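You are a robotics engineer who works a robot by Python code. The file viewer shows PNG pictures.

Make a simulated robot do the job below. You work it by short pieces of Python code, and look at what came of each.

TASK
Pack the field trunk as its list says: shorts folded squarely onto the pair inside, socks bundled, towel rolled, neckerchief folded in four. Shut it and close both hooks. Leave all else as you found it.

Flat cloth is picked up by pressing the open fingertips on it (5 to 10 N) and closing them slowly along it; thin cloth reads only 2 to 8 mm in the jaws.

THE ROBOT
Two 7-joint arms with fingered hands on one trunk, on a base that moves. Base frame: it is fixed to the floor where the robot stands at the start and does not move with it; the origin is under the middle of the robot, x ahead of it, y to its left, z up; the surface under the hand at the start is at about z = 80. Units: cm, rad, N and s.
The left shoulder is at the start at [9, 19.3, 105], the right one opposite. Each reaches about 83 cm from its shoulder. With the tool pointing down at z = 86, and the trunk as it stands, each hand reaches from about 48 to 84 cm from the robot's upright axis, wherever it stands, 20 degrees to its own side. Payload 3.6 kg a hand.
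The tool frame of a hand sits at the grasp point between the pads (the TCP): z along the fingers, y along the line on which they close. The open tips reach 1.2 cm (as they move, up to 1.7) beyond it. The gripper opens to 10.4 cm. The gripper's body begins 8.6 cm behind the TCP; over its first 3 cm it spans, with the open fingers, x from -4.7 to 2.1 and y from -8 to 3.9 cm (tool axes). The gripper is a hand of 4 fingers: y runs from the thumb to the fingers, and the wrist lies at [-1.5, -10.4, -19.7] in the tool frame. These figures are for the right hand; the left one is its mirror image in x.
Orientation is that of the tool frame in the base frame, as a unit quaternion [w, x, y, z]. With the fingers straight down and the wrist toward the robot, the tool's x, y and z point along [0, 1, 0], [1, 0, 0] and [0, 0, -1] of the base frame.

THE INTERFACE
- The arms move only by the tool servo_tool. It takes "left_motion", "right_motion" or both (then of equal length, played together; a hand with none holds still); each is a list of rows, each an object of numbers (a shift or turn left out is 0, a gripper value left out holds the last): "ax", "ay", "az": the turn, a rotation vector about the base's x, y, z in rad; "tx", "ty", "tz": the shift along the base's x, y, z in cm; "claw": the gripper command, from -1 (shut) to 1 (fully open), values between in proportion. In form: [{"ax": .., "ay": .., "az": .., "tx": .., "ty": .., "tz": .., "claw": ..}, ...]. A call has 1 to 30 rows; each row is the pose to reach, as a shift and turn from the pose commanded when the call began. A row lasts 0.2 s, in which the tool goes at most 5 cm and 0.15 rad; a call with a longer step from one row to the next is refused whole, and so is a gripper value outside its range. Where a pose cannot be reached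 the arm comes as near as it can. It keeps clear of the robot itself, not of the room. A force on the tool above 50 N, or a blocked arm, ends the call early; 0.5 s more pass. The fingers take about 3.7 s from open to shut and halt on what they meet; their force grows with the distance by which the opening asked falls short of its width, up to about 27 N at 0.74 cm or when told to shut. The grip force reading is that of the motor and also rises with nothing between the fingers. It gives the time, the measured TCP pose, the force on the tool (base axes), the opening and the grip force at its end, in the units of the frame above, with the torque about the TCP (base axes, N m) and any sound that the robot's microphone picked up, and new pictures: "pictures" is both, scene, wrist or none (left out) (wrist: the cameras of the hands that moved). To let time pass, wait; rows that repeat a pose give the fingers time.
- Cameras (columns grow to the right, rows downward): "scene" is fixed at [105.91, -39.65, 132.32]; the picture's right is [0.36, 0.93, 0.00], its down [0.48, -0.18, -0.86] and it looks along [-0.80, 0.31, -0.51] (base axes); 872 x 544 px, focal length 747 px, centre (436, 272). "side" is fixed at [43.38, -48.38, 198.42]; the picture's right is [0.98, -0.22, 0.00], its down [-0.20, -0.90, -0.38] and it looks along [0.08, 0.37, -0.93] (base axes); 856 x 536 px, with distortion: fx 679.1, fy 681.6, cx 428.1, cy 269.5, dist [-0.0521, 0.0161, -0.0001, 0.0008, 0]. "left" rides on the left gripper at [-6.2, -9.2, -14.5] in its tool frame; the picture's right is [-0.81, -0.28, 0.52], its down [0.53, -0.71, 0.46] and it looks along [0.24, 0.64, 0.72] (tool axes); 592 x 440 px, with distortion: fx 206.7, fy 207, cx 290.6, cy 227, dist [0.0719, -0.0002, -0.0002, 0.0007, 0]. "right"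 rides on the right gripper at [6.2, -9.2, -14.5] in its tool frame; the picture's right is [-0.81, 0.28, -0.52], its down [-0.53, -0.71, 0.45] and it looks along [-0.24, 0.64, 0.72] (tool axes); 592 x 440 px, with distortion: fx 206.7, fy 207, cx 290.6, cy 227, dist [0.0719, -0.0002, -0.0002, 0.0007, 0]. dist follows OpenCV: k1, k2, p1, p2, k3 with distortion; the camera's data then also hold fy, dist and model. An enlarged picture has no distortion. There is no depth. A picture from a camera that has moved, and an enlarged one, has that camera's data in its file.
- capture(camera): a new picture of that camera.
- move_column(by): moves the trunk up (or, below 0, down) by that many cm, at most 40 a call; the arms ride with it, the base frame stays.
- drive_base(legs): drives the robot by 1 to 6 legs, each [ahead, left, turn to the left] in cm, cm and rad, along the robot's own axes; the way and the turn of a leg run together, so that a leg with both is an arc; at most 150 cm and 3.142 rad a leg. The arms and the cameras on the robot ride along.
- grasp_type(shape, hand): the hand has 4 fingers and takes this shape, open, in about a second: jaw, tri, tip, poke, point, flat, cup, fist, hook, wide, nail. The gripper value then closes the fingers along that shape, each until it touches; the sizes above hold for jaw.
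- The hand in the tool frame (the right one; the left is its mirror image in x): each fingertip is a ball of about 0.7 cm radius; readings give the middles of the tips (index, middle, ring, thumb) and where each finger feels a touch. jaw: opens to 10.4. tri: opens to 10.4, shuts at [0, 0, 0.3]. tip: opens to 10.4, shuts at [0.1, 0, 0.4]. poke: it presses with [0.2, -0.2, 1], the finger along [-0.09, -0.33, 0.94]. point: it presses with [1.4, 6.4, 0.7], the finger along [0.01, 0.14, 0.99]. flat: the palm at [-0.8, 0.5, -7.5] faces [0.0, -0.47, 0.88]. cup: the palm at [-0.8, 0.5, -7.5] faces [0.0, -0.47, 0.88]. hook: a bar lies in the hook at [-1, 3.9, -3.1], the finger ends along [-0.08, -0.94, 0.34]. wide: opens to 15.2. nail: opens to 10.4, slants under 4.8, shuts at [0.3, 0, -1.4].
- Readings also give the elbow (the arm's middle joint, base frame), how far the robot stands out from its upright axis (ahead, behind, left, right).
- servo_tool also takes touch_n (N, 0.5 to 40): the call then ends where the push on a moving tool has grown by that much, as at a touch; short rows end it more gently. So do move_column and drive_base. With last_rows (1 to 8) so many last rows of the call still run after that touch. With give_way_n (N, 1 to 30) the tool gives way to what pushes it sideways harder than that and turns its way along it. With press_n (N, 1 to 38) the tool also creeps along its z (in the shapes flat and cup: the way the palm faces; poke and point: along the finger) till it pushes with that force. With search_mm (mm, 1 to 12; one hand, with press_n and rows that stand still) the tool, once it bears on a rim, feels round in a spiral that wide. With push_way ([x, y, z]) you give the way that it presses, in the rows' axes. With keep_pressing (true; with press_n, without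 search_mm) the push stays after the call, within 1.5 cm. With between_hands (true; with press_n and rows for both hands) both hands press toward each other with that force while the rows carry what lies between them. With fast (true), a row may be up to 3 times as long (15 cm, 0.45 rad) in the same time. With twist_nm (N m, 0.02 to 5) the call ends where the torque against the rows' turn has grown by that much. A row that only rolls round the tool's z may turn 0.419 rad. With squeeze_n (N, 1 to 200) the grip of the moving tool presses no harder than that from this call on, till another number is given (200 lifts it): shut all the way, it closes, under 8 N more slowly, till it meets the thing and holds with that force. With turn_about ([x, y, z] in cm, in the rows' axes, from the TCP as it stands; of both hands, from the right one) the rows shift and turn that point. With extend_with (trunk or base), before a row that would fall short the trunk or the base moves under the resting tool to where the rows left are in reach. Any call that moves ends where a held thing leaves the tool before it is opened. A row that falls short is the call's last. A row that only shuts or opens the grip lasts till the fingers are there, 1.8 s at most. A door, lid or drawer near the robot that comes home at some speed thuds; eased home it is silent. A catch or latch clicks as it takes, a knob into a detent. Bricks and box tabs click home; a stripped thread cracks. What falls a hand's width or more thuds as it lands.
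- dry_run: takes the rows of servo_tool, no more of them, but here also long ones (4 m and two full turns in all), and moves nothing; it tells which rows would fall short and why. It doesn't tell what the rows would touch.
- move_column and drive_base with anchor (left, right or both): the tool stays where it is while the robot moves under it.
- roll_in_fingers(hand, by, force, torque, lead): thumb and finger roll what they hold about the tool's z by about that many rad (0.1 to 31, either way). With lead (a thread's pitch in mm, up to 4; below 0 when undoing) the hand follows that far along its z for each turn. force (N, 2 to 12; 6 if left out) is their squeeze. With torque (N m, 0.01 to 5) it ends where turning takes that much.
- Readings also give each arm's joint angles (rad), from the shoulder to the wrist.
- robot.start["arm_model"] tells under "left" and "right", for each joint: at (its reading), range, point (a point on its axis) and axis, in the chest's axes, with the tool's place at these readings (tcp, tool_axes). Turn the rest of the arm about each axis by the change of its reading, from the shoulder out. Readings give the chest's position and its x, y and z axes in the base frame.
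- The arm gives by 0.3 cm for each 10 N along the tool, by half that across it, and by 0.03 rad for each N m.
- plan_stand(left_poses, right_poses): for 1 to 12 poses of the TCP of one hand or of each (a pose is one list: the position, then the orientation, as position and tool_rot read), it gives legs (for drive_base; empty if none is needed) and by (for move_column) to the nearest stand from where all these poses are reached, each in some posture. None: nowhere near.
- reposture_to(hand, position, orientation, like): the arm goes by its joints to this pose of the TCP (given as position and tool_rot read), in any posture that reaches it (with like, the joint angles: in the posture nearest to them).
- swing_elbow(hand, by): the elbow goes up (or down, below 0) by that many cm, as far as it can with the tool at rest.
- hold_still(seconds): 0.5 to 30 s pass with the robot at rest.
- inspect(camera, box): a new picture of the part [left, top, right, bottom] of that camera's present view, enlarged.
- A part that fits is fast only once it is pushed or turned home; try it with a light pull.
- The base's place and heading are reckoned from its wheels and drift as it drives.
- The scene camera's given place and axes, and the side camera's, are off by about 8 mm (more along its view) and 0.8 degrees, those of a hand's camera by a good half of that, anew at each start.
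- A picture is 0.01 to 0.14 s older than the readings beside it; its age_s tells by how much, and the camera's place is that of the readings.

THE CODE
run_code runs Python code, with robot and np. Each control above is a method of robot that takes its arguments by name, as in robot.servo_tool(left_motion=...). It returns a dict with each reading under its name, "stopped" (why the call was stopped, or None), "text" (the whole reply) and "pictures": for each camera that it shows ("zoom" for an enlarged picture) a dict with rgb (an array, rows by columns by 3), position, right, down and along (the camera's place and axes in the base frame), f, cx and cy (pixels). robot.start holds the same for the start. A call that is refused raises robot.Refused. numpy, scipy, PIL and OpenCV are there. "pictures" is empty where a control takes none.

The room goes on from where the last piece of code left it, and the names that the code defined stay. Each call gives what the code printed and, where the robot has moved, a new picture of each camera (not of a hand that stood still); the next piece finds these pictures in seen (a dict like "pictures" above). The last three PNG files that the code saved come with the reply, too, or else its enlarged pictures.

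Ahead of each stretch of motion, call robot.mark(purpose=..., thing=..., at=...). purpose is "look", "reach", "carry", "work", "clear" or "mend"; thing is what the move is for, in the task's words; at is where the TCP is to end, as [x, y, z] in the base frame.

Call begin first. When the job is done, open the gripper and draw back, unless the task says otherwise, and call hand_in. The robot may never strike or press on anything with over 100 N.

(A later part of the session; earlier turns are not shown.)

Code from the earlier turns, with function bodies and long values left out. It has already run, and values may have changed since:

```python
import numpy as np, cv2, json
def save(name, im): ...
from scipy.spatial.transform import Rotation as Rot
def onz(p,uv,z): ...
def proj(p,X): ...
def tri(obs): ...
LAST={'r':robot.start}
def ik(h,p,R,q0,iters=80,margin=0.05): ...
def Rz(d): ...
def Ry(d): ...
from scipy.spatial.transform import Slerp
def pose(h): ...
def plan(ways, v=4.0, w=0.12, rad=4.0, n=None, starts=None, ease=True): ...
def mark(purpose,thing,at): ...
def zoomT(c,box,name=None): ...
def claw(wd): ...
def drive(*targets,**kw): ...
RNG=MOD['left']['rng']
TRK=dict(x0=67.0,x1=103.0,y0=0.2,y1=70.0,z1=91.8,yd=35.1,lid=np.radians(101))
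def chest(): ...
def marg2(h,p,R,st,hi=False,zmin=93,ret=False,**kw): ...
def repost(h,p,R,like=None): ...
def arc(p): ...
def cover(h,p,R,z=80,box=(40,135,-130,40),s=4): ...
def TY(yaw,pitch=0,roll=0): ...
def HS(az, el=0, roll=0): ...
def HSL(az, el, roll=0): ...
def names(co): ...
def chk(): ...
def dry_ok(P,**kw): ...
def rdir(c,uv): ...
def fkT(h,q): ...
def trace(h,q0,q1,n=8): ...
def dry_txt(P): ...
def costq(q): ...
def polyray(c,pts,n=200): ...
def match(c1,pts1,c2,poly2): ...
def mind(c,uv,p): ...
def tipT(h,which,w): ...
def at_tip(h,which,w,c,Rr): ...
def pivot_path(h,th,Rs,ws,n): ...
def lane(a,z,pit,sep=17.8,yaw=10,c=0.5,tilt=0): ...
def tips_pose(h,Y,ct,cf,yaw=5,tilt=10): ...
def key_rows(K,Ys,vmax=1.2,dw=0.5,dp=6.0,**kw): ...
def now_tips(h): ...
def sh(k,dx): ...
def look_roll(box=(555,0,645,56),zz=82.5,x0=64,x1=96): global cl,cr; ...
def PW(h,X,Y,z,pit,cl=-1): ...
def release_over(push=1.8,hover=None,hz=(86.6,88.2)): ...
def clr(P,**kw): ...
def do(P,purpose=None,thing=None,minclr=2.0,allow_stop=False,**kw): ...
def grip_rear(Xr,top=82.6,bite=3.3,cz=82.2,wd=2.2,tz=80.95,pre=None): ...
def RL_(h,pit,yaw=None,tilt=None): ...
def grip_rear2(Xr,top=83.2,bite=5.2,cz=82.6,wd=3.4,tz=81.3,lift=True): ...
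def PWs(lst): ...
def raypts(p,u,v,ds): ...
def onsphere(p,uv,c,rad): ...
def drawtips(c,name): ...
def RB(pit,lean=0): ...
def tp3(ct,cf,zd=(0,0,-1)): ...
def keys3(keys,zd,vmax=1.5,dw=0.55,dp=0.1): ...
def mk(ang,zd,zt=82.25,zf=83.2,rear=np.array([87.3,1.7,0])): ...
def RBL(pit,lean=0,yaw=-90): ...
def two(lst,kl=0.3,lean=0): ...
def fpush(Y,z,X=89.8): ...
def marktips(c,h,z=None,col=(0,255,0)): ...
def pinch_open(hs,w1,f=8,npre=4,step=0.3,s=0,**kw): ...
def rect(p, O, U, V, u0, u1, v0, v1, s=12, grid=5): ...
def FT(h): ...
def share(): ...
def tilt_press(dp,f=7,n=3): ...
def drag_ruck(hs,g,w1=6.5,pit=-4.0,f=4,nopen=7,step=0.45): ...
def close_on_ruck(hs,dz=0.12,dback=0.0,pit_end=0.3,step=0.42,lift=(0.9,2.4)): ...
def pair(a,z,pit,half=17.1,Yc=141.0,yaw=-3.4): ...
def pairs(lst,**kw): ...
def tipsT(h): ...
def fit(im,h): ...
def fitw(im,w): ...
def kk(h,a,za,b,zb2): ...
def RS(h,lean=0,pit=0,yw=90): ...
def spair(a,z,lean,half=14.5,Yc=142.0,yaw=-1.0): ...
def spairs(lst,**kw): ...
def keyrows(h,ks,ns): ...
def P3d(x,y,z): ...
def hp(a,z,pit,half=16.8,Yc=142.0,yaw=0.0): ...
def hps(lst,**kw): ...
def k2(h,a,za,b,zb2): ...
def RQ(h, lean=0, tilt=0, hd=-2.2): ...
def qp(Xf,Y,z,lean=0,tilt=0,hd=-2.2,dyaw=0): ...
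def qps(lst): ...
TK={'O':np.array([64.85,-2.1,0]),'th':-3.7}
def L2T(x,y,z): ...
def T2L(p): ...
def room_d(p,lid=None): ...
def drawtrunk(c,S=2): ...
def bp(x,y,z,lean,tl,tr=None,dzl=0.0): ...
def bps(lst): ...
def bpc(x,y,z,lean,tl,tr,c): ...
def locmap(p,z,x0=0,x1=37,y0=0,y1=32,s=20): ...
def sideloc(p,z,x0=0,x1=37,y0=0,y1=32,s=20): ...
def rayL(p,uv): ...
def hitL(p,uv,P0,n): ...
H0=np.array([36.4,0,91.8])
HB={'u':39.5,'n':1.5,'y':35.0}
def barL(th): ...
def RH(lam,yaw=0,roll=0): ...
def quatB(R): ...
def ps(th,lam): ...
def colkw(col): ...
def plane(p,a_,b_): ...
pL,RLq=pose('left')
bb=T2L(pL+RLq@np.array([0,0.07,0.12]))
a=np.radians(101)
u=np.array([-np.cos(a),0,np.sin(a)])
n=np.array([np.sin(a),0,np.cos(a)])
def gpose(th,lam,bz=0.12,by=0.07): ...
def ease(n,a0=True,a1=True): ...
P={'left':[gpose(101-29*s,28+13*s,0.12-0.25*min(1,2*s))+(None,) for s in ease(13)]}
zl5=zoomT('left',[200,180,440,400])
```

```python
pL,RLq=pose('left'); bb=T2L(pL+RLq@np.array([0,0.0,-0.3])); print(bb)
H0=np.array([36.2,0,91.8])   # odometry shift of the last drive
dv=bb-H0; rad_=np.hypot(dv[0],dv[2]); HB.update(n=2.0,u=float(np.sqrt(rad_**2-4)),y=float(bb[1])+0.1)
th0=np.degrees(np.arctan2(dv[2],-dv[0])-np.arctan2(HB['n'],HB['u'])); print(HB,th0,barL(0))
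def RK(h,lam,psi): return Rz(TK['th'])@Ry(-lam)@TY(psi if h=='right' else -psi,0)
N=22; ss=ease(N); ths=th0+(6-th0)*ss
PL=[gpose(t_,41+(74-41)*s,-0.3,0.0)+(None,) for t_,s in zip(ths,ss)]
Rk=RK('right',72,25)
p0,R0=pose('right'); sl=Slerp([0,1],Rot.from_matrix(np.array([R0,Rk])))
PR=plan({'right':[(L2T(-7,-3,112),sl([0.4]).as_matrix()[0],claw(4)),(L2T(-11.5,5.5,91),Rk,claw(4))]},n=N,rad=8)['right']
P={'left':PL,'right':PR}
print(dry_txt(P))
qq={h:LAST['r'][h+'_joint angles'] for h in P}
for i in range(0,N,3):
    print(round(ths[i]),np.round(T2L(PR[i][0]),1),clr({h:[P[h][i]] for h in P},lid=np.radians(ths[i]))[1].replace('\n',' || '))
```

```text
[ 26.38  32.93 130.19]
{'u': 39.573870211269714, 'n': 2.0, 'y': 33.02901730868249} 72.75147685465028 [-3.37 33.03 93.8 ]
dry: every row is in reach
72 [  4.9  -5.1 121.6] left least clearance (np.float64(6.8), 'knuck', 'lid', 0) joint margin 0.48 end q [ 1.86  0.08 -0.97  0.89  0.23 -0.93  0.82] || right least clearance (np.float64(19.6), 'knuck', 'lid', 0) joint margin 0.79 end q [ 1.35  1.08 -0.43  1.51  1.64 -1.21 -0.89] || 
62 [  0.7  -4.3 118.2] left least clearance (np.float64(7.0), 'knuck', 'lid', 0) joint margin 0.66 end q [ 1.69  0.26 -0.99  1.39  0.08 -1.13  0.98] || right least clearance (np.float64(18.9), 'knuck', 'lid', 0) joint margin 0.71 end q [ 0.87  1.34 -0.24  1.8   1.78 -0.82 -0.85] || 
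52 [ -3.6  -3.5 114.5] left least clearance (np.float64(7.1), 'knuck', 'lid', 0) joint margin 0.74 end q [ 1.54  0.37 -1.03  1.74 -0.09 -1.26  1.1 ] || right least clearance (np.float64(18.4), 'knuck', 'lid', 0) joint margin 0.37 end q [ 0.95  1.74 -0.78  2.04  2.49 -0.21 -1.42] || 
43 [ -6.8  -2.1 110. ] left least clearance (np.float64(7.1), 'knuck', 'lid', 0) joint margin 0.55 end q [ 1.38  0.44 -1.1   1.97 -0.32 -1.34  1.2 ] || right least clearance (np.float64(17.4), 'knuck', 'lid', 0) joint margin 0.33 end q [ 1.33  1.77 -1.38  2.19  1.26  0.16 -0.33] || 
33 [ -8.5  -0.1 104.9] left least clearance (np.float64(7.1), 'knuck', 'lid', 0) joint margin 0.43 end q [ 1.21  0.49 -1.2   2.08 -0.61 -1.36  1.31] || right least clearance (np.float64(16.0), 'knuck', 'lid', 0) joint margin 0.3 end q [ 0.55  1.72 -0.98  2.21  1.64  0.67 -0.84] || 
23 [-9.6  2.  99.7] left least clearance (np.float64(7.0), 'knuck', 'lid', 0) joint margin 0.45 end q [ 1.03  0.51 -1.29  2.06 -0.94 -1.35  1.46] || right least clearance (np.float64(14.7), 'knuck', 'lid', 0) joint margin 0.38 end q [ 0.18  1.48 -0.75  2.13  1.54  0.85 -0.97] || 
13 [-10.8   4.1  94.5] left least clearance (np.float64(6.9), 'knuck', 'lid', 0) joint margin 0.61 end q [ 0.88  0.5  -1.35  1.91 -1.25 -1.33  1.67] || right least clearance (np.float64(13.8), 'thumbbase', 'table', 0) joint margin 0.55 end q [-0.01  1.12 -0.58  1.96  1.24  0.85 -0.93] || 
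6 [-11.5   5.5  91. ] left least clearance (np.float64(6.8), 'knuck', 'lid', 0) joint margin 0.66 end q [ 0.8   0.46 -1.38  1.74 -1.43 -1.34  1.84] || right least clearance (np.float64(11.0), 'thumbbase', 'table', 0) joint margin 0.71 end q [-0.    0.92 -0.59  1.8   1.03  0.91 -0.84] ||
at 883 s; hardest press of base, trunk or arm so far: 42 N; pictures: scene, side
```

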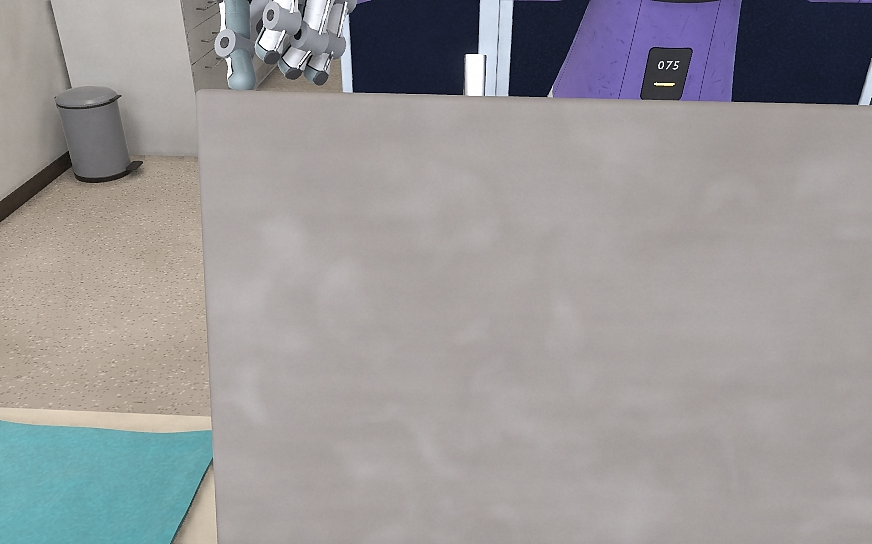

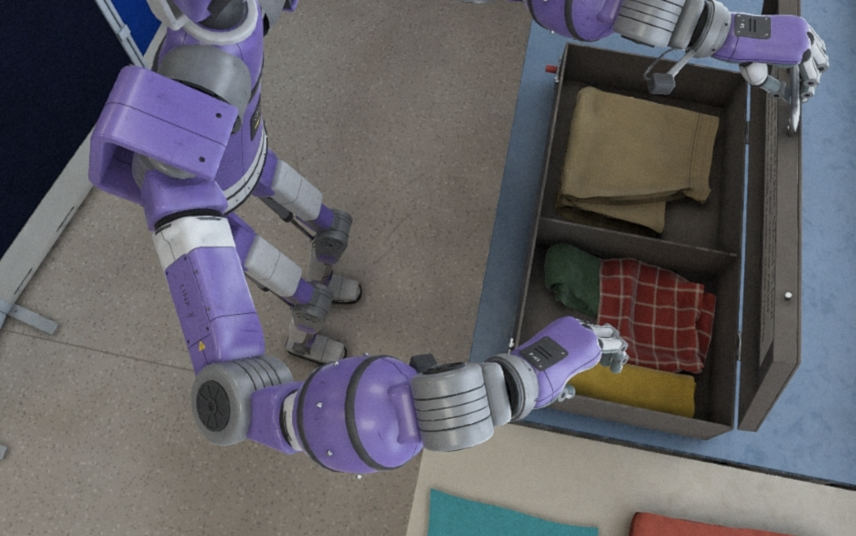

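```python
def qpath(h,path,q0=None):
    Cp,CR=chest(); q=np.array(q0 if q0 is not None else LAST['r'][h+'_joint angles']); out=[]
    for x in path:
        q,e=ik(h,CR.T@(x[0]-Cp),CR.T@x[1],q,margin=0.02); out.append(np.r_[q,e])
    return np.array(out)
for lam,psi in ((72,45),(72,60),(72,75),(72,90),(60,60),(60,75),(60,90),(50,75),(80,90)):
    Rk=RK('right',lam,psi); sl=Slerp([0,1],Rot.from_matrix(np.array([R0,Rk])))
    PR=plan({'right':[(L2T(-4,-4,104),sl([0.35]).as_matrix()[0],claw(4)),(L2T(-2.6,6,88)-Rk[:,2]*9,Rk,claw(4)),(L2T(-2.6,6,88),Rk,claw(4))]},n=30,rad=4)['right']
    Q=qpath('right',PR); m=np.minimum(Q[:,:7]-RNG[:,0],RNG[:,1]-Q[:,:7]).min()
    print(lam,psi,'maxq2 %.2f maxq6 %.2f marg %.2f maxstep %.2f'%(Q[:,1].max(),Q[:,5].max(),m,np.abs(np.diff(Q[:,:7],axis=0)).max()),np.round(Q[-1],2))
print(RNG)
```

```text
72 45 maxq2 1.45 maxq6 -0.35 marg 0.31 maxstep 0.22 [ 0.17  0.13  0.28  1.53  2.12 -0.79 -2.69  0.01]
72 60 maxq2 1.45 maxq6 -0.37 marg 0.27 maxstep 0.23 [ 0.16  0.27  0.19  1.58  2.04 -0.73 -2.73  0.01]
72 75 maxq2 1.48 maxq6 -0.37 marg 0.26 maxstep 0.23 [ 0.15  0.43  0.07  1.64  1.94 -0.65 -2.74  0.01]
72 90 maxq2 1.50 maxq6 -0.33 marg 0.32 maxstep 0.24 [ 0.17  0.62 -0.08  1.71  1.82 -0.54 -2.69  0.02]
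60 60 maxq2 1.49 maxq6 -0.24 marg 0.43 maxstep 0.23 [ 0.14  0.51 -0.    1.71  1.89 -0.49 -2.29  0.01]
60 75 maxq2 1.48 maxq6 -0.27 marg 0.42 maxstep 0.24 [ 0.19  0.7  -0.15  1.73  1.81 -0.45 -2.27  0.02]
60 90 maxq2 1.51 maxq6 -0.22 marg 0.41 maxstep 0.20 [ 0.3   0.88 -0.34  1.76  1.68 -0.42 -2.19  0.02]
50 75 maxq2 1.51 maxq6 -0.10 marg 0.41 maxstep 0.20 [ 0.36  0.95 -0.43  1.77  1.7  -0.33 -1.84  0.03]
80 90 maxq2 1.50 maxq6 -0.36 marg 0.02 maxstep 0.27 [ 0.15  0.43  0.07  1.64  1.88 -0.68 -2.98  0.01]
[[-1.15  2.97]
 [-0.4   2.57]
 [-2.57  2.57]
 [ 0.03  2.51]
 [-2.86  2.86]
 [-2.01  2.01]
 [-3.    3.  ]]
at 883 s; hardest press of base, trunk or arm so far: 42 N; pictures: none, as the robot has not moved
```

```python
for lam,psi in ((30,60),(30,75),(30,90),(35,90),(40,75),(40,90),(45,90),(35,45)):
    Rk=RK('right',lam,psi); sl=Slerp([0,1],Rot.from_matrix(np.array([R0,Rk])))
    PR=plan({'right':[(L2T(-4,-4,106),sl([0.35]).as_matrix()[0],claw(4)),(L2T(-2.6,6,88)-Rk[:,2]*9,Rk,claw(4)),(L2T(-2.6,6,88),Rk,claw(4))]},n=30,rad=4)['right']
    Q=qpath('right',PR); m=np.minimum(Q[:,:7]-RNG[:,0],RNG[:,1]-Q[:,:7]).min()
    print(lam,psi,'maxq2 %.2f maxq6 %.2f marg %.2f maxstep %.2f'%(Q[:,1].max(),Q[:,5].max(),m,np.abs(np.diff(Q[:,:7],axis=0)).max()),np.round(Q[-1],2))
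```

```text
30 60 maxq2 1.53 maxq6 -0.41 marg 0.44 maxstep 0.10 [ 0.56  1.02 -0.6   1.78  1.33 -0.44 -0.96  0.02]
30 75 maxq2 1.45 maxq6 -0.61 marg 0.51 maxstep 0.08 [ 0.62  0.98 -0.57  1.71  1.5  -0.66 -1.33  0.02]
30 90 maxq2 1.40 maxq6 -0.78 marg 0.57 maxstep 0.07 [ 0.72  0.94 -0.59  1.65  1.53 -0.88 -1.56  0.01]
35 90 maxq2 1.43 maxq6 -0.68 marg 0.51 maxstep 0.08 [ 0.65  0.96 -0.57  1.69  1.53 -0.78 -1.61  0.01]
40 75 maxq2 1.57 maxq6 -0.32 marg 0.43 maxstep 0.10 [ 0.5   1.   -0.54  1.76  1.54 -0.46 -1.5   0.02]
40 90 maxq2 1.47 maxq6 -0.56 marg 0.47 maxstep 0.09 [ 0.58  0.98 -0.54  1.73  1.53 -0.68 -1.67  0.01]
45 90 maxq2 1.53 maxq6 -0.42 marg 0.43 maxstep 0.10 [ 0.52  0.99 -0.52  1.75  1.54 -0.58 -1.75  0.02]
35 45 maxq2 2.24 maxq6 0.75 marg 0.03 maxstep 0.27 [-1.12  2.24  0.39  1.84  2.09  0.75 -0.87  0.01]
at 883 s; hardest press of base, trunk or arm so far: 42 N; pictures: none, as the robot has not moved
```

```python
Rk=RK('right',40,90); sl=Slerp([0,1],Rot.from_matrix(np.array([R0,Rk])))
PR=plan({'right':[(L2T(-6,-3,109),sl([0.45]).as_matrix()[0],claw(4)),(L2T(-2.8,6,88)-Rk[:,2]*9.5,Rk,claw(4))]},n=N,rad=8)['right']
P={'left':PL,'right':PR}
print(dry_txt(P))
cl_=[clr({h:[P[h][i]] for h in P},lid=np.radians(ths[i]))[0] for i in range(N)]; print(cl_)
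assert min(cl_)>4
do(P,'work','lid',minclr=None,allow_stop=True)
print(LAST['r']['left_fingertips'],LAST['r'].get('left_touch'))
```

```text
dry: every row is in reach
[6.8, 6.9, 6.9, 7.0, 7.0, 7.0, 7.1, 7.1, 7.1, 7.1, 7.1, 7.1, 7.1, 7.1, 7.1, 7.0, 7.0, 7.0, 6.9, 6.9, 6.8, 6.8]
L T [64.74 31.23 98.06] y [ 0.27 -0.01  0.96] z [ 0.96 -0.06 -0.27] F [10.78  4.56 -5.4 ] w 0.19 ff 20.5 q [ 0.89  0.47 -1.48  1.74 -1.36 -1.43  1.86]
R T [56.23  4.39 95.29] y [ 0.07  1.   -0.  ] z [ 0.64 -0.04 -0.77] F [ 0.74 -1.64  0.  ] w 3.86 ff 0.0 q [ 0.44  1.33 -0.48  2.1   1.53 -0.52 -1.4 ]
t 888.4 base T [14.38 31.27] hd -3.6 chest [ 16.56  31.18 126.62] bow 18.2 col [-48.4, 5.2]
   > left_touch: [[-0.61, 0.33, -0.42], [1.08, 0.32, -0.26], [2.76, 0.39, -0.36], [0.01, -0.32, -0.47]]
   > left joints allow a turn about the tool's z of: [4.887, -2.269]
   > right joints allow a turn about the tool's z of: [1.571, -3.665]
   > hardest press of base, trunk or arm so far: 42 N
   > stops so far: 1
[[-0.54, 0.57, 0.26], [1.09, 0.37, 0.3], [2.81, 0.68, -0.04], [-0.01, -0.47, 0.13]] [[-0.61, 0.33, -0.42], [1.08, 0.32, -0.26], [2.76, 0.39, -0.36], [0.01, -0.32, -0.47]]
at 888 s; hardest press of base, trunk or arm so far: 42 N; pictures: scene, right, left, side
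```

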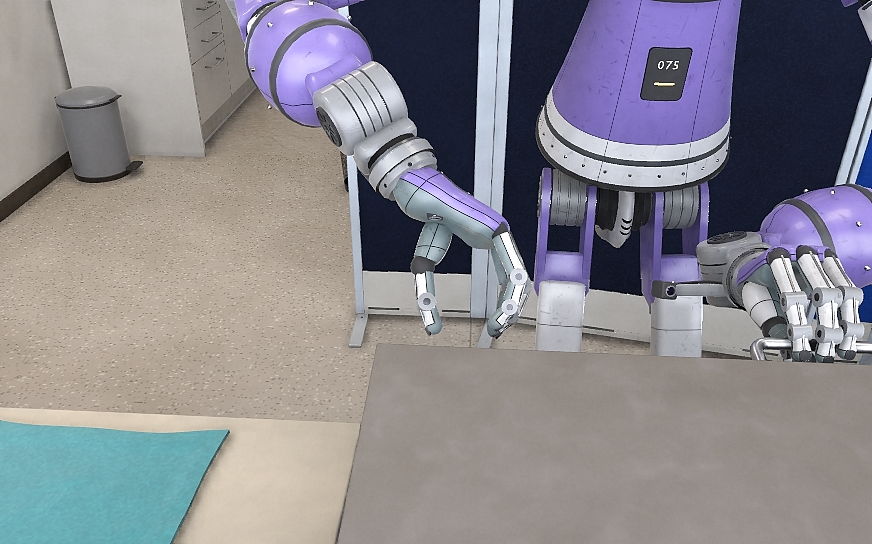

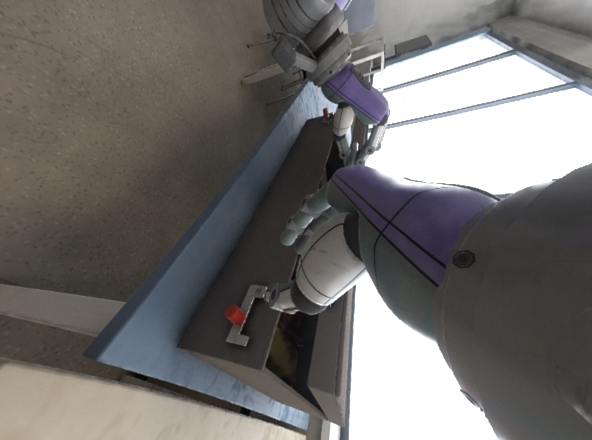

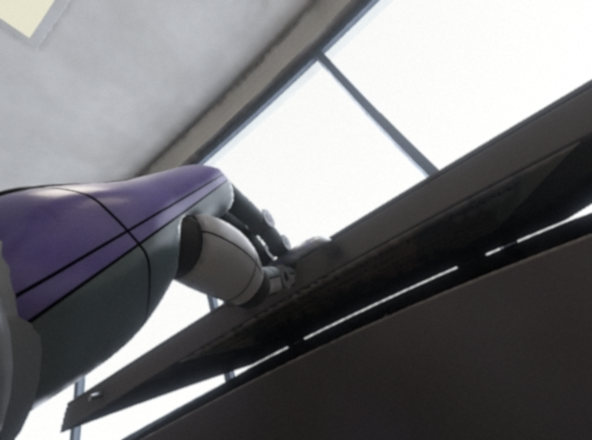

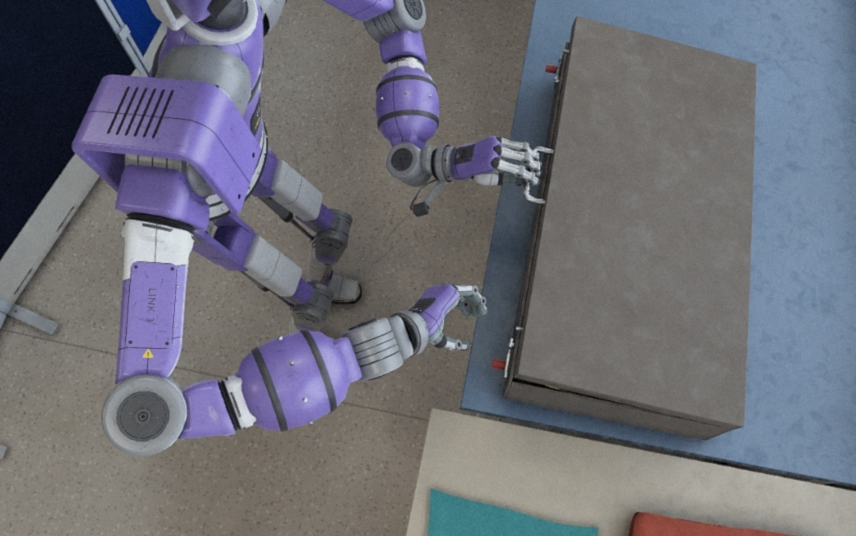

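```python
tt=np.linspace(6,-2.5,12)[1:]
P={'left':[gpose(t_,74+min(3,(6-t_)*0.5),-0.38,0.0)+(None,) for t_ in tt]}
do(P,'work','lid',minclr=None,touch_n=5)
print(np.round(T2L(pose('left')[0]),2)); print([l_ for l_ in LAST['r']['text'].split('\n') if 'sound' in l_ or 'hear' in l_])
zr=zoomT('right',[170,230,350,410]); save('v1.png',fit(zr['rgb'],660))
```

```text
STOPPED: stopped in row 3 (left hand): the force on the tool changed by as much as was asked; the commanded pose now lies on the row's line, as far along as the tool got
L T [64.75 31.28 97.59] y [ 0.26 -0.02  0.96] z [ 0.96 -0.06 -0.27] F [ 6.9   2.69 -5.4 ] w 0.05 ff 19.6 q [ 0.88  0.47 -1.48  1.71 -1.38 -1.42  1.88]
R T [56.17  4.38 95.34] y [ 0.07  1.   -0.  ] z [ 0.64 -0.05 -0.77] F [ 1.37 -1.57  0.  ] w 3.86 ff 0.1 q [ 0.44  1.33 -0.48  2.1   1.53 -0.52 -1.39]
t 889.6 base T [14.36 31.25] hd -3.7 chest [ 16.51  31.17 126.62] bow 18.2 col [-48.4, 5.2]
   > left_touch: [[-0.66, 0.41, -0.49], [0.89, 0.15, -0.35], [2.83, 0.4, -0.55], [0.01, -0.27, -0.53]]
   > left joints allow a turn about the tool's z of: [4.887, -2.269]
   > hardest press of base, trunk or arm so far: 42 N
   > stops so far: 1
   > stopped in row 3 (left hand): the force on the tool changed by as much as was asked; the commanded pose now lies on the row's line, as far along as the tool got
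[-2.25 33.31 97.59]
[]
at 890 s; hardest press of base, trunk or arm so far: 42 N; pictures: scene, left, side, v1.png
```

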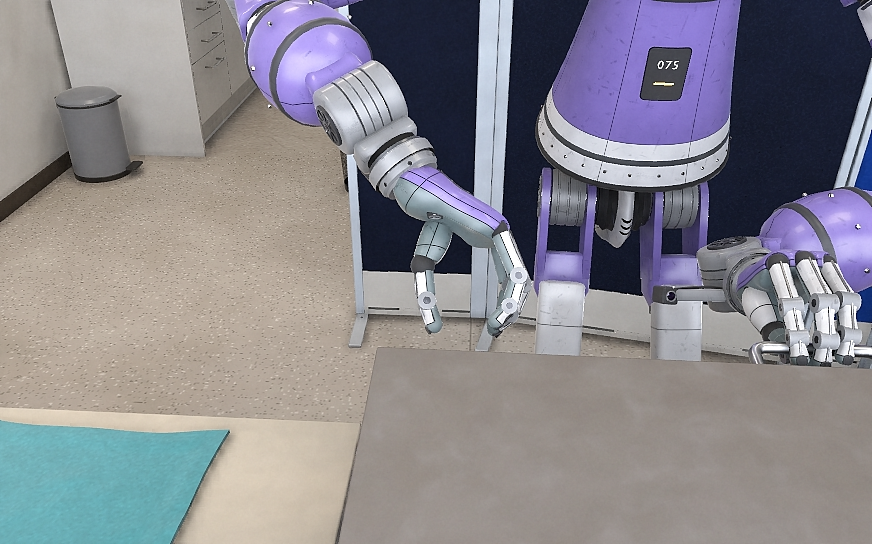

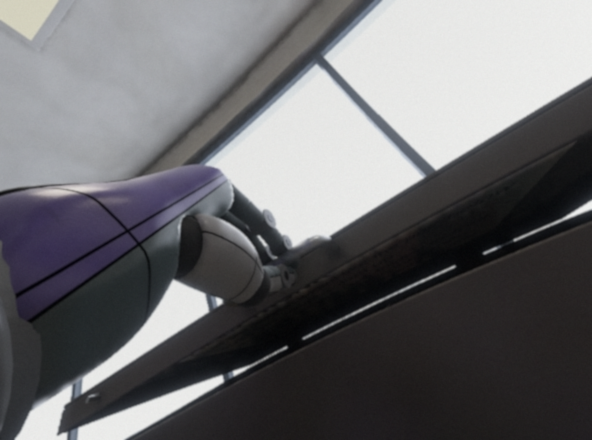

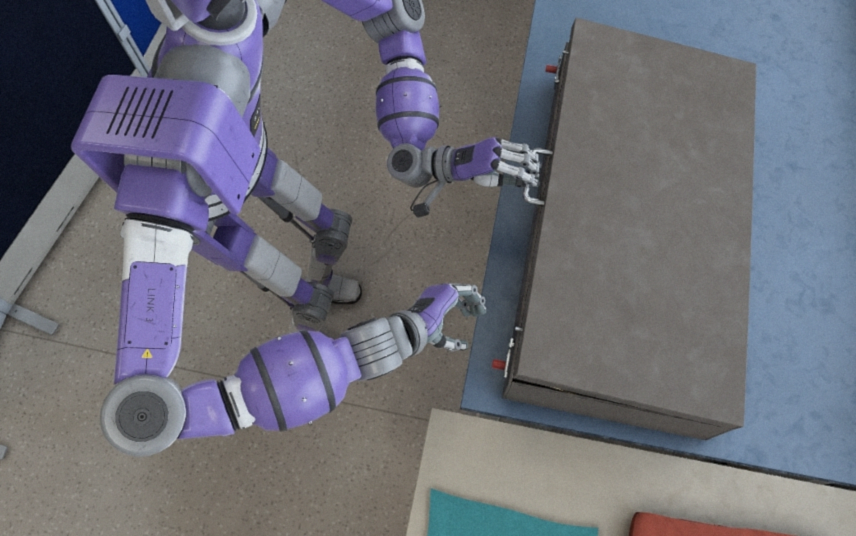

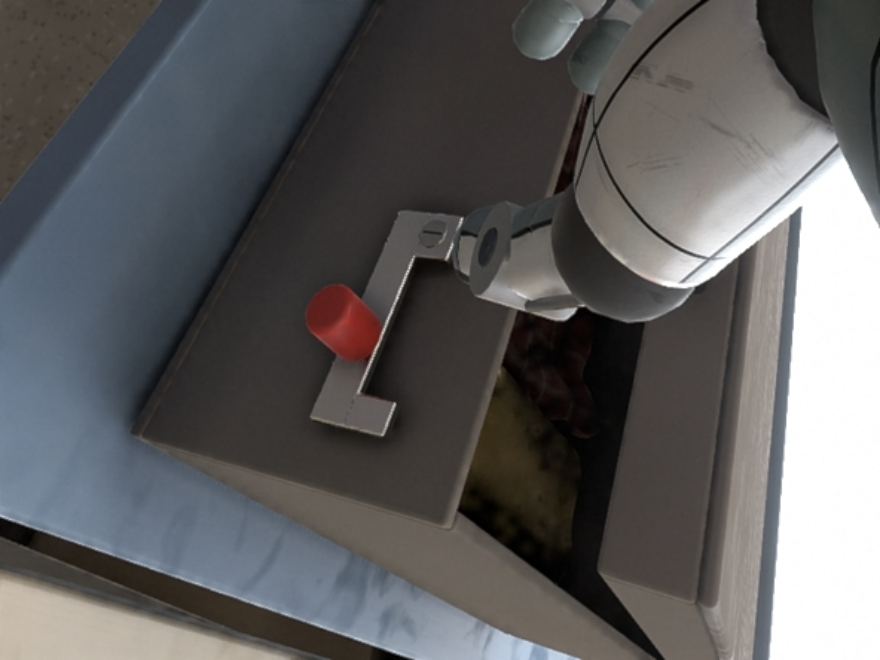

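```python
kk=444/660
for nm,uv,x_ in [('trunk corner top',(455,528),0),('lid corner low',(600,572),0.1),('lid corner top',(718,612),0.4),('trunk corner bottom',(135,435),0),('pivot',(432,234),-1.0),('lever end low',(311,418),-1.0),('hook tip',(384,436),-1.0),('hook tip in',(394,404),-1.0),('inner corner',(358,393),-1.0),('inner corner2',(415,257),-1.0),('knob base',(358,335),-1.0),('knob end',(328,310),-3.5)]:
    print(nm,np.round(hitL(zr,np.array(uv)*kk,[x_,0,0],[1,0,0]),2))
print(T2L(zr['position']))
```

```text
trunk corner top [ 0.   -0.5  91.46]
lid corner low [ 0.1  -0.49 95.55]
lid corner top [ 0.4  -0.53 98.42]
trunk corner bottom [ 0.   -0.61 79.47]
pivot [-1.    7.09 87.89]
lever end low [-1.    0.94 86.39]
hook tip [-1.    0.97 88.97]
hook tip in [-1.    1.82 88.9 ]
inner corner [-1.    1.88 87.59]
inner corner2 [-1.    6.22 87.61]
knob base [-1.    3.47 86.75]
knob end [-3.5   3.23 87.2 ]
[-23.19  -3.13 102.52]
at 890 s; hardest press of base, trunk or arm so far: 42 N; pictures: none, as the robot has not moved
```

```python
tt=[4.8,4.1,3.3,2.5,1.7,1.0,0.4,-0.1,-0.5,-0.8,-1.0,-1.15,-1.25,-1.25]
P={'left':[gpose(t_,74.5+min(2.5,(5.2-t_)*0.5),-0.38,0.0)+(None,) for t_ in tt]}
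do(P,'work','lid',minclr=None,allow_stop=True)
print(np.round(T2L(pose('left')[0]),2)); print([l_ for l_ in LAST['r']['text'].split('\n') if 'sound' in l_ or 'hear' in l_])
zr=zoomT('right',[170,230,350,410]); save('v1.png',fit(zr['rgb'],660))
```

```text
L T [64.39 31.16 93.12] y [ 0.22 -0.01  0.97] z [ 0.97 -0.06 -0.22] F [14.98  5.7   1.3 ] w 0.0 ff 19.8 q [ 0.83  0.4  -1.5   1.5  -1.49 -1.46  2.04]
R T [56.19  4.4  95.3 ] y [0.07 1.   0.  ] z [ 0.64 -0.04 -0.77] F [ 0.83 -1.6  -0.3 ] w 3.86 ff 0.0 q [ 0.44  1.33 -0.48  2.1   1.53 -0.52 -1.39]
t 892.9 base T [14.38 31.26] hd -3.6 chest [ 16.55  31.17 126.62] bow 18.2 col [-48.4, 5.2]
   > left_touch: [[-0.99, 0.64, -0.59], [0.94, 0.39, -0.44], [2.93, 0.6, -0.53], [-0.08, -0.1, -0.61]]
   > left joints allow a turn about the tool's z of: [4.712, -1.92]
   > hardest press of base, trunk or arm so far: 42 N
   > stops so far: 1
[-2.61 33.16 93.12]
[]
at 893 s; hardest press of base, trunk or arm so far: 42 N; pictures: scene, left, side, v1.png
```

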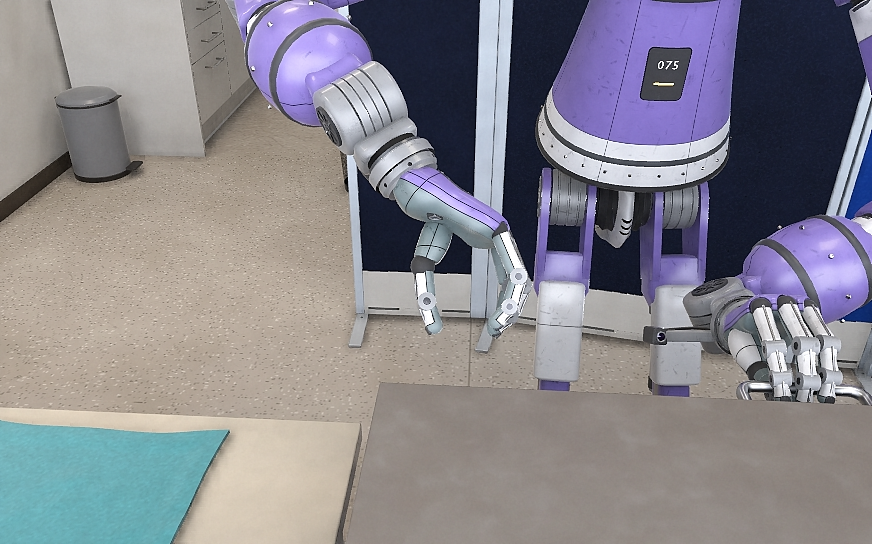

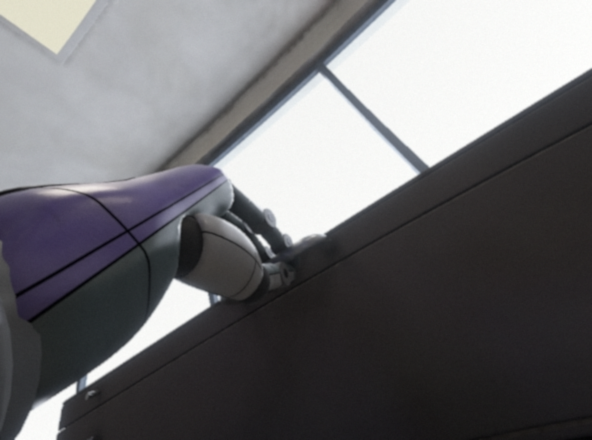

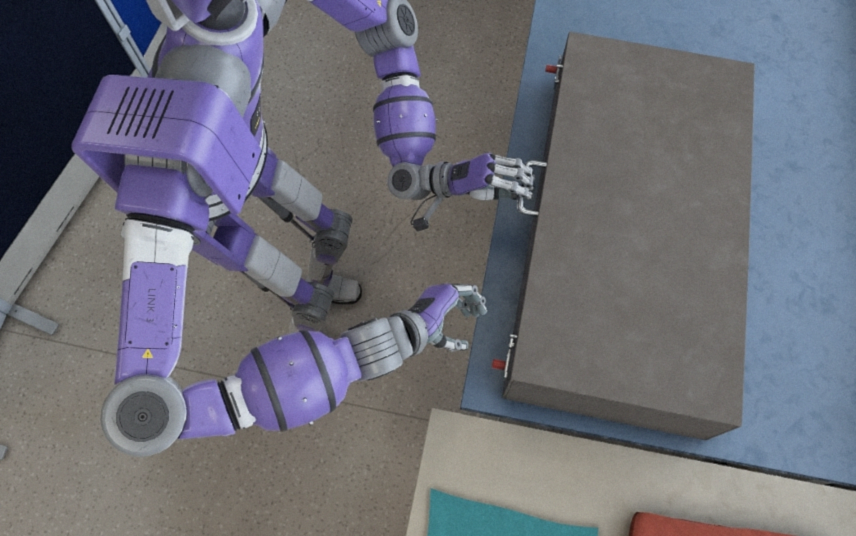

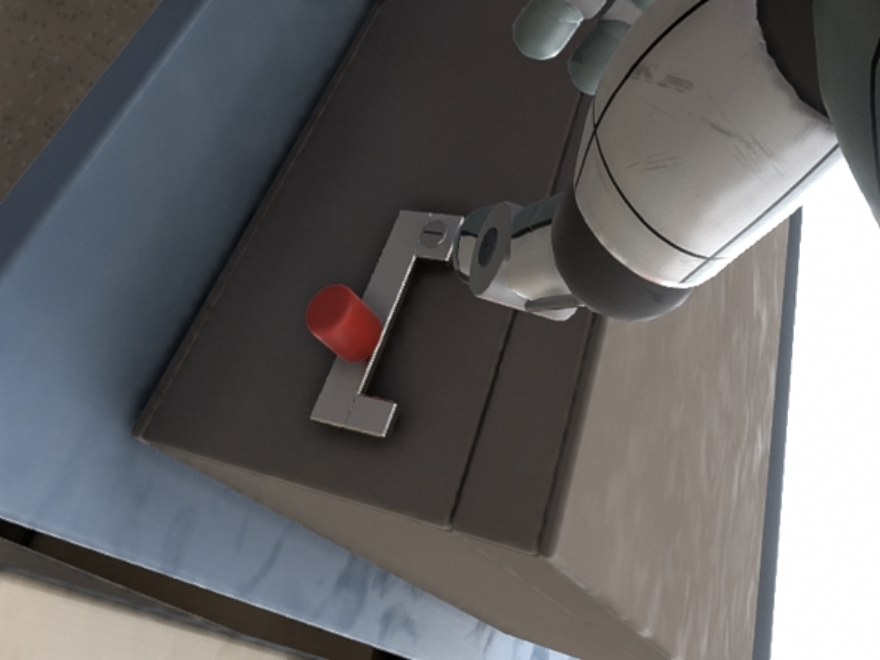

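```python
TRK['lid']=0.0
p0,R0=pose('left'); KL=np.array([-2.9,65.4,87.0])
for lam,psi in ((40,90),(40,60),(40,45),(50,90),(55,60),(60,45),(70,45),(70,20),(70,0),(60,90),(30,90)):
    Rk=RK('left',lam,psi); sl=Slerp([0,1],Rot.from_matrix(np.array([R0,Rk])))
    PLk=plan({'left':[(p0-R0[:,2]*5,R0,claw(4)),(L2T(-10,48,96),sl([0.5]).as_matrix()[0],claw(4)),(L2T(*KL)-Rk[:,2]*9,Rk,claw(4)),(L2T(*KL),Rk,claw(4))]},n=40,rad=4)['left']
    Q=qpath('left',PLk); m=np.minimum(Q[:,:7]-RNG[:,0],RNG[:,1]-Q[:,:7]).min()
    print(lam,psi,'maxq2 %.2f maxq6 %.2f marg %.2f maxstep %.2f'%(Q[:,1].max(),Q[:,5].max(),m,np.abs(np.diff(Q[:,:7],axis=0)).max()),np.round(Q[-1],2))
```

```text
40 90 maxq2 1.53 maxq6 -0.28 marg 0.02 maxstep 0.77 [ 1.95  1.12 -2.55  1.46 -2.64 -0.51  2.98  1.14]
40 60 maxq2 1.56 maxq6 -0.26 marg 0.02 maxstep 0.99 [ 1.82  1.2  -2.45  1.52 -2.07 -0.55  2.81  0.01]
40 45 maxq2 1.56 maxq6 -0.34 marg 0.18 maxstep 0.09 [ 1.1   1.3  -1.57  1.57 -2.07 -0.41  2.82  0.02]
50 90 maxq2 1.56 maxq6 -0.33 marg 0.02 maxstep 0.62 [ 1.82  1.2  -2.39  1.48 -2.55 -0.51  2.73  0.02]
55 60 maxq2 1.52 maxq6 -0.63 marg 0.40 maxstep 0.06 [ 1.11  1.26 -1.67  1.46 -2.18 -0.67  2.6   0.01]
60 45 maxq2 1.43 maxq6 -0.90 marg 0.47 maxstep 0.05 [ 1.02  1.19 -1.66  1.42 -1.93 -0.9   2.53  0.01]
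70 45 maxq2 1.32 maxq6 -1.14 marg 0.48 maxstep 0.06 [ 0.97  1.1  -1.69  1.27 -1.93 -1.14  2.48  0.01]
70 20 maxq2 1.23 maxq6 -1.29 marg 0.34 maxstep 0.05 [ 0.87  1.02 -1.62  1.27 -1.7  -1.29  2.66  0.01]
70 0 maxq2 1.16 maxq6 -1.36 marg 0.20 maxstep 0.05 [ 0.81  0.97 -1.54  1.3  -1.52 -1.36  2.8   0.01]
60 90 maxq2 1.55 maxq6 -0.42 marg 0.22 maxstep 0.09 [ 1.25  1.28 -1.73  1.48 -2.65 -0.52  2.58  0.02]
30 90 maxq2 1.49 maxq6 -0.19 marg 0.02 maxstep 0.63 [ 1.92  1.09 -2.55  1.47 -2.57 -0.45  2.98  5.45]
at 893 s; hardest press of base, trunk or arm so far: 42 N; pictures: none, as the robot has not moved
```

```python
RkL=RK('left',62,55); sl=Slerp([0,1],Rot.from_matrix(np.array([R0,RkL])))
pc=gpose(-1.25,77,-0.38,0.0)[0]
P={'left':[(pc,R0,claw(3.0))]*4}
do(P,'clear','lid',minclr=None,allow_stop=True,squeeze_n=200)
p0,R0=pose('left')
P=plan({'left':[(p0-R0[:,2]*6,R0,claw(3.5)),(L2T(-10.5,48,94),sl([0.5]).as_matrix()[0],claw(4)),(L2T(*KL)-RkL[:,2]*8,RkL,claw(4))]},v=3.2,rad=4)
print(clr(P))
do(P,'reach','left hook')
zl=zoomT('left',[220,200,420,400]); save('v1.png',fit(zl['rgb'],660))
```

```text
L T [63.19 30.82 92.44] y [ 0.23 -0.02  0.97] z [ 0.97 -0.06 -0.23] F [0.09 0.04 1.  ] w 2.93 ff 0.0 q [ 0.81  0.39 -1.52  1.49 -1.5  -1.48  2.04]
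R T [56.07  4.36 95.4 ] y [0.07 1.   0.  ] z [ 0.64 -0.04 -0.77] F [ 1.07 -1.38 -0.1 ] w 3.86 ff 0.1 q [ 0.44  1.33 -0.48  2.1   1.53 -0.52 -1.39]
t 894.7 base T [14.37 31.27] hd -3.6 chest [ 16.36  31.13 126.62] bow 18.1 col [-48.4, 5.2]
   > left_touch: [[-0.58, 1.74, 0.22], -, [2.72, 1.7, -0.01], -]
   > left joints allow a turn about the tool's z of: [4.712, -1.745]
   > hardest press of base, trunk or arm so far: 42 N
   > stops so far: 1
(7.5, "left least clearance (np.float64(7.5), 'thumbbase', 'table', 0) joint margin 0.46 end q [ 1.02  1.43 -1.73  1.71 -1.99 -0.9   2.34]\n")
L T [59.13 63.73 90.75] y [ 0.22 -0.83  0.51] z [ 0.88 -0.05 -0.47] F [-0.14 -0.17 -0.4 ] w 3.67 ff 0.1 q [ 0.98  1.43 -1.69  1.71 -2.   -0.89  2.34]
R T [56.08  4.36 95.38] y [0.07 1.   0.  ] z [ 0.64 -0.04 -0.77] F [ 1.34 -1.26 -0.1 ] w 3.86 ff 0.1 q [ 0.44  1.33 -0.48  2.1   1.53 -0.52 -1.39]
t 898.7 base T [14.38 31.27] hd -3.6 chest [ 16.37  31.12 126.62] bow 18.1 col [-48.4, 5.2]
   > left joints allow a turn about the tool's z of: [0.698, -4.712]
   > hardest press of base, trunk or arm so far: 42 N
   > stops so far: 1
at 899 s; hardest press of base, trunk or arm so far: 42 N; pictures: scene, left, side, v1.png
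```

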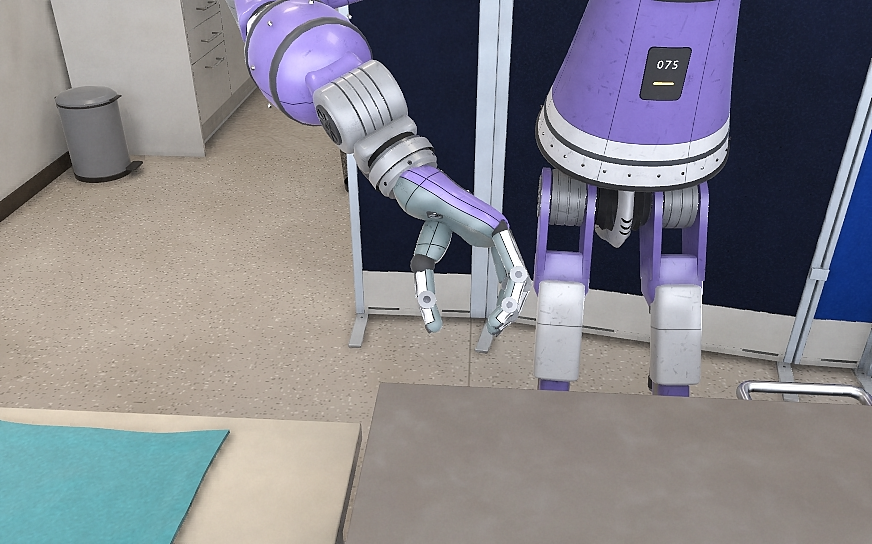

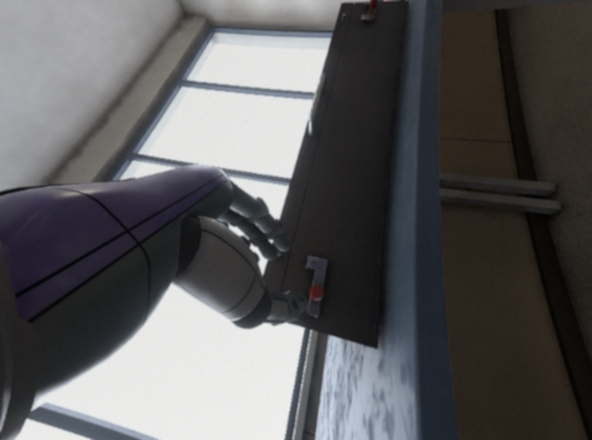

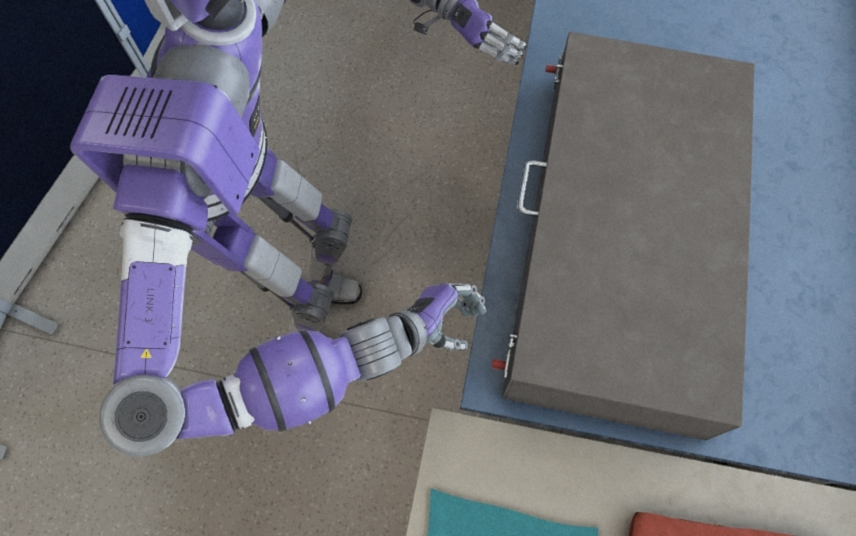

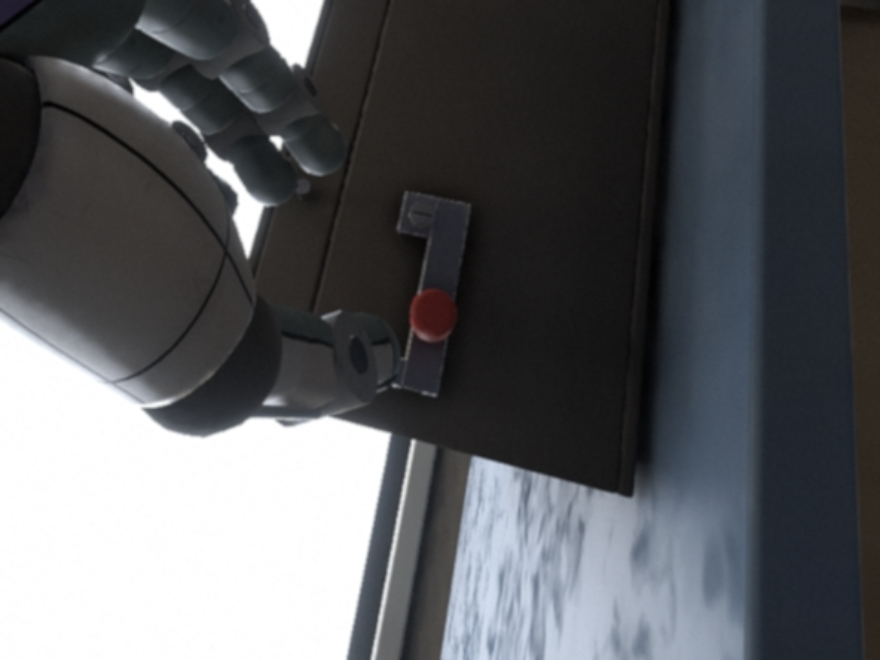

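```python
kk=444/660
def tipsW(h):
    p,R=pose(h); return [p+R@np.array(t) for t in LAST['r'][h+'_fingertips']]
zl=zoomT('left',[220,200,420,400]); zr=zoomT('right',[170,200,350,380]); save('v1.png',fit(zr['rgb'],660))
print('left pred',[np.round(proj(zl,t)[0]/kk) for t in tipsW('left')])
print('right pred',[np.round(proj(zr,t)[0]/kk) for t in tipsW('right')])
zsR=zoomT('side',[420,275,560,395]); save('v2.png',zsR['rgb'])
zsL=zoomT('side',[470,10,590,100]); save('v3.png',zsL['rgb'])
print('sideR pred',[np.round(proj(zsR,t)[0]) for t in tipsW('right')])
print('sideL pred',[np.round(proj(zsL,t)[0]) for t in tipsW('left')])
```

```text
left pred [array([339., 136.]), array([290., 168.]), array([234., 188.]), array([378., 325.])]
right pred [array([555., 155.]), array([610., 190.]), array([670., 214.]), array([506., 368.])]
sideR pred [array([245., 216.]), array([283., 216.]), array([313., 209.]), array([215., 360.])]
sideL pred [array([376., 364.]), array([405., 319.]), array([425., 271.]), array([359., 287.])]
at 899 s; hardest press of base, trunk or arm so far: 42 N; pictures: v1.png, v2.png, v3.png
```

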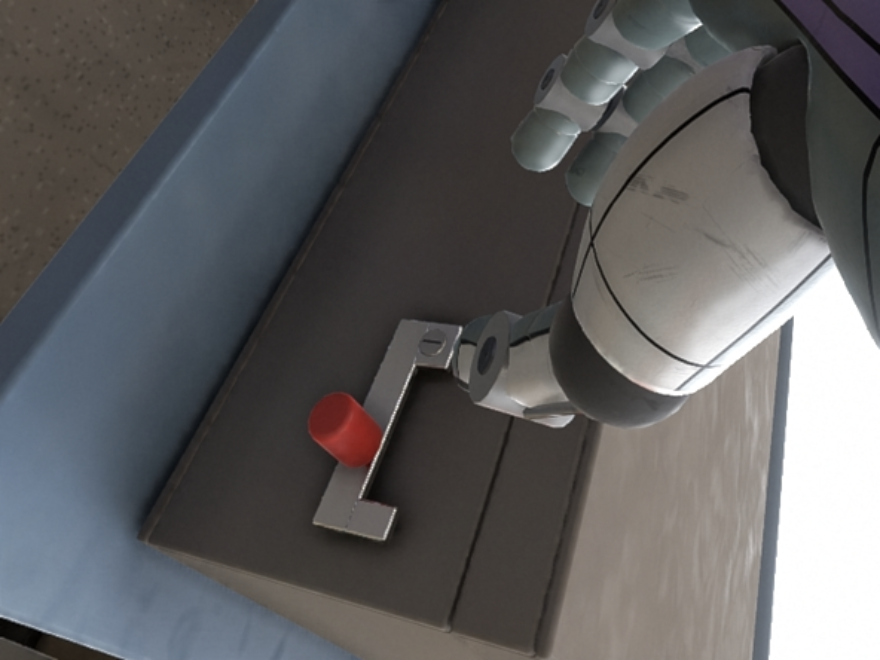

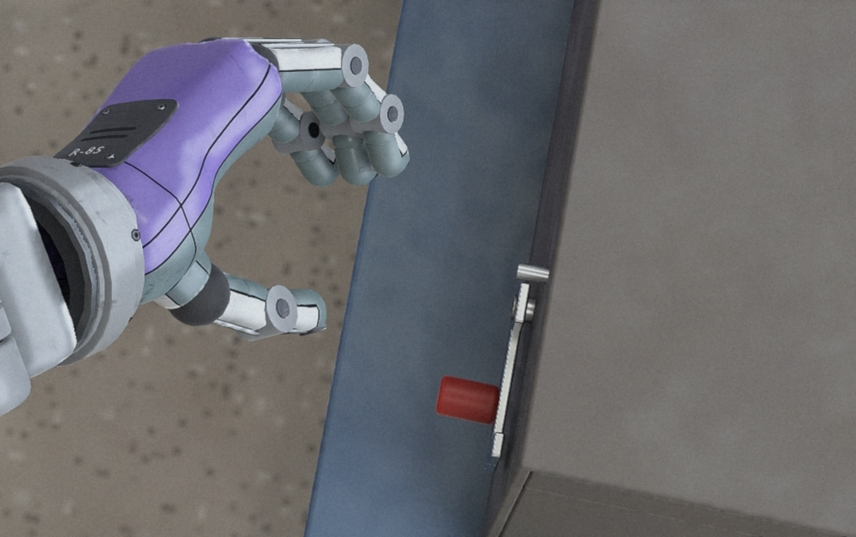

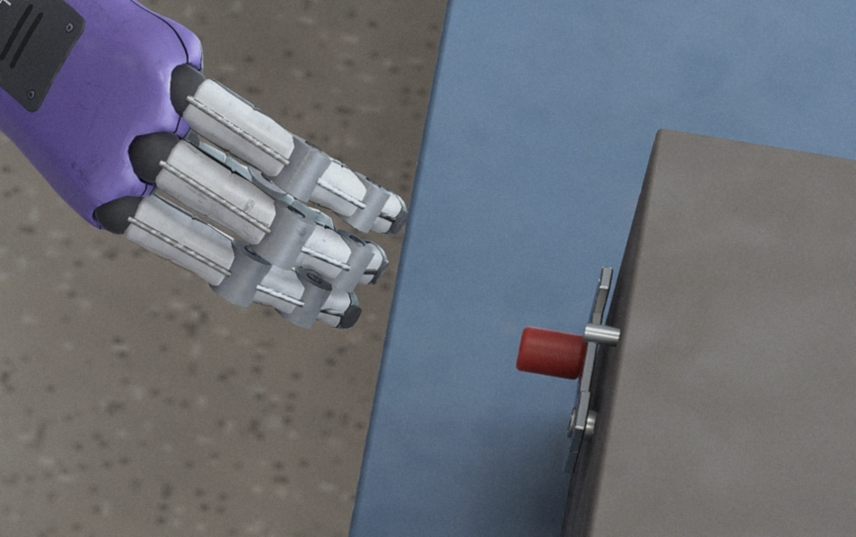

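```python
oR=np.array((10.5,11.5)); oSR=np.array((-73,51)); oL=np.array((21,-7.5)); oSL=np.array((35,56))
def T2(cam,uv,o,s,uvs,os_): 
    X,e=tri([(cam,(np.array(uv)+o)*kk),(s,np.array(uvs)+os_)]); return np.round(T2L(X),2),e
print('R knob end',T2(zr,(333,418),oR,zsR,(440,396),oSR))
print('R pivot',T2(zr,(432,343),oR,zsR,(516,307),oSR))
print('R hook tip',T2(zr,(388,540),oR,zsR,(493,456),oSR))
print('R corner',T2(zr,(447,629),oR,zsR,(523,472),oSR))
print('L knob end',T2(zl,(433,315),oL,zsL,(520,350),oSL))
print('L pivot',T2(zl,(421,214),oL,zsL,(572,423),oSL))
print('L pin end',T2(zl,(300,188),oL,zsL,(586,333),oSL))
for nm,uv in [('knob base',(498,403)),('knob end',(440,396)),('pin end',(519,271)),('pin base',(548,275)),('pivot',(516,307))]:
    z_=92.9 if 'pin' in nm else 87.5
    print('R',nm,np.round(T2L(onz(zsR,np.array(uv)+oSR,z_)),2))
for nm,uv in [('knob base',(582,356)),('knob end',(520,350)),('pin end',(586,333)),('pin base',(619,338)),('pivot',(572,423))]:
    z_=92.9 if 'pin' in nm else 87.5
    print('L',nm,np.round(T2L(onz(zsL,np.array(uv)+oSL,z_)),2))
```

```text
R knob end (array([-3.11,  3.21, 87.55]), [0.14, 0.14])
R pivot (array([-1.17,  6.88, 88.59]), [0.23, 0.23])
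R hook tip (array([-0.75,  1.03, 89.41]), [0.22, 0.22])
R corner (array([ 0.33, -0.12, 91.6 ]), [0.58, 0.58])
L knob end (array([-3.03, 65.76, 87.46]), [0.14, 0.14])
L pivot (array([-0.84, 62.07, 88.61]), [0.38, 0.38])
L pin end (array([-1.16, 62.08, 93.29]), [0.27, 0.27])
R knob base [-0.99  3.68 87.5 ]
R knob end [-3.13  3.37 87.5 ]
R pin end [-1.53  7.2  92.9 ]
R pin base [-0.49  7.33 92.9 ]
R pivot [-1.2   7.42 87.5 ]
L knob base [-0.93 66.23 87.5 ]
L knob end [-3.01 65.91 87.5 ]
L pin end [-1.12 62.75 92.9 ]
L pin base [-0.05 62.84 92.9 ]
L pivot [-0.72 63.42 87.5 ]
at 899 s; hardest press of base, trunk or arm so far: 42 N; pictures: none, as the robot has not moved
```

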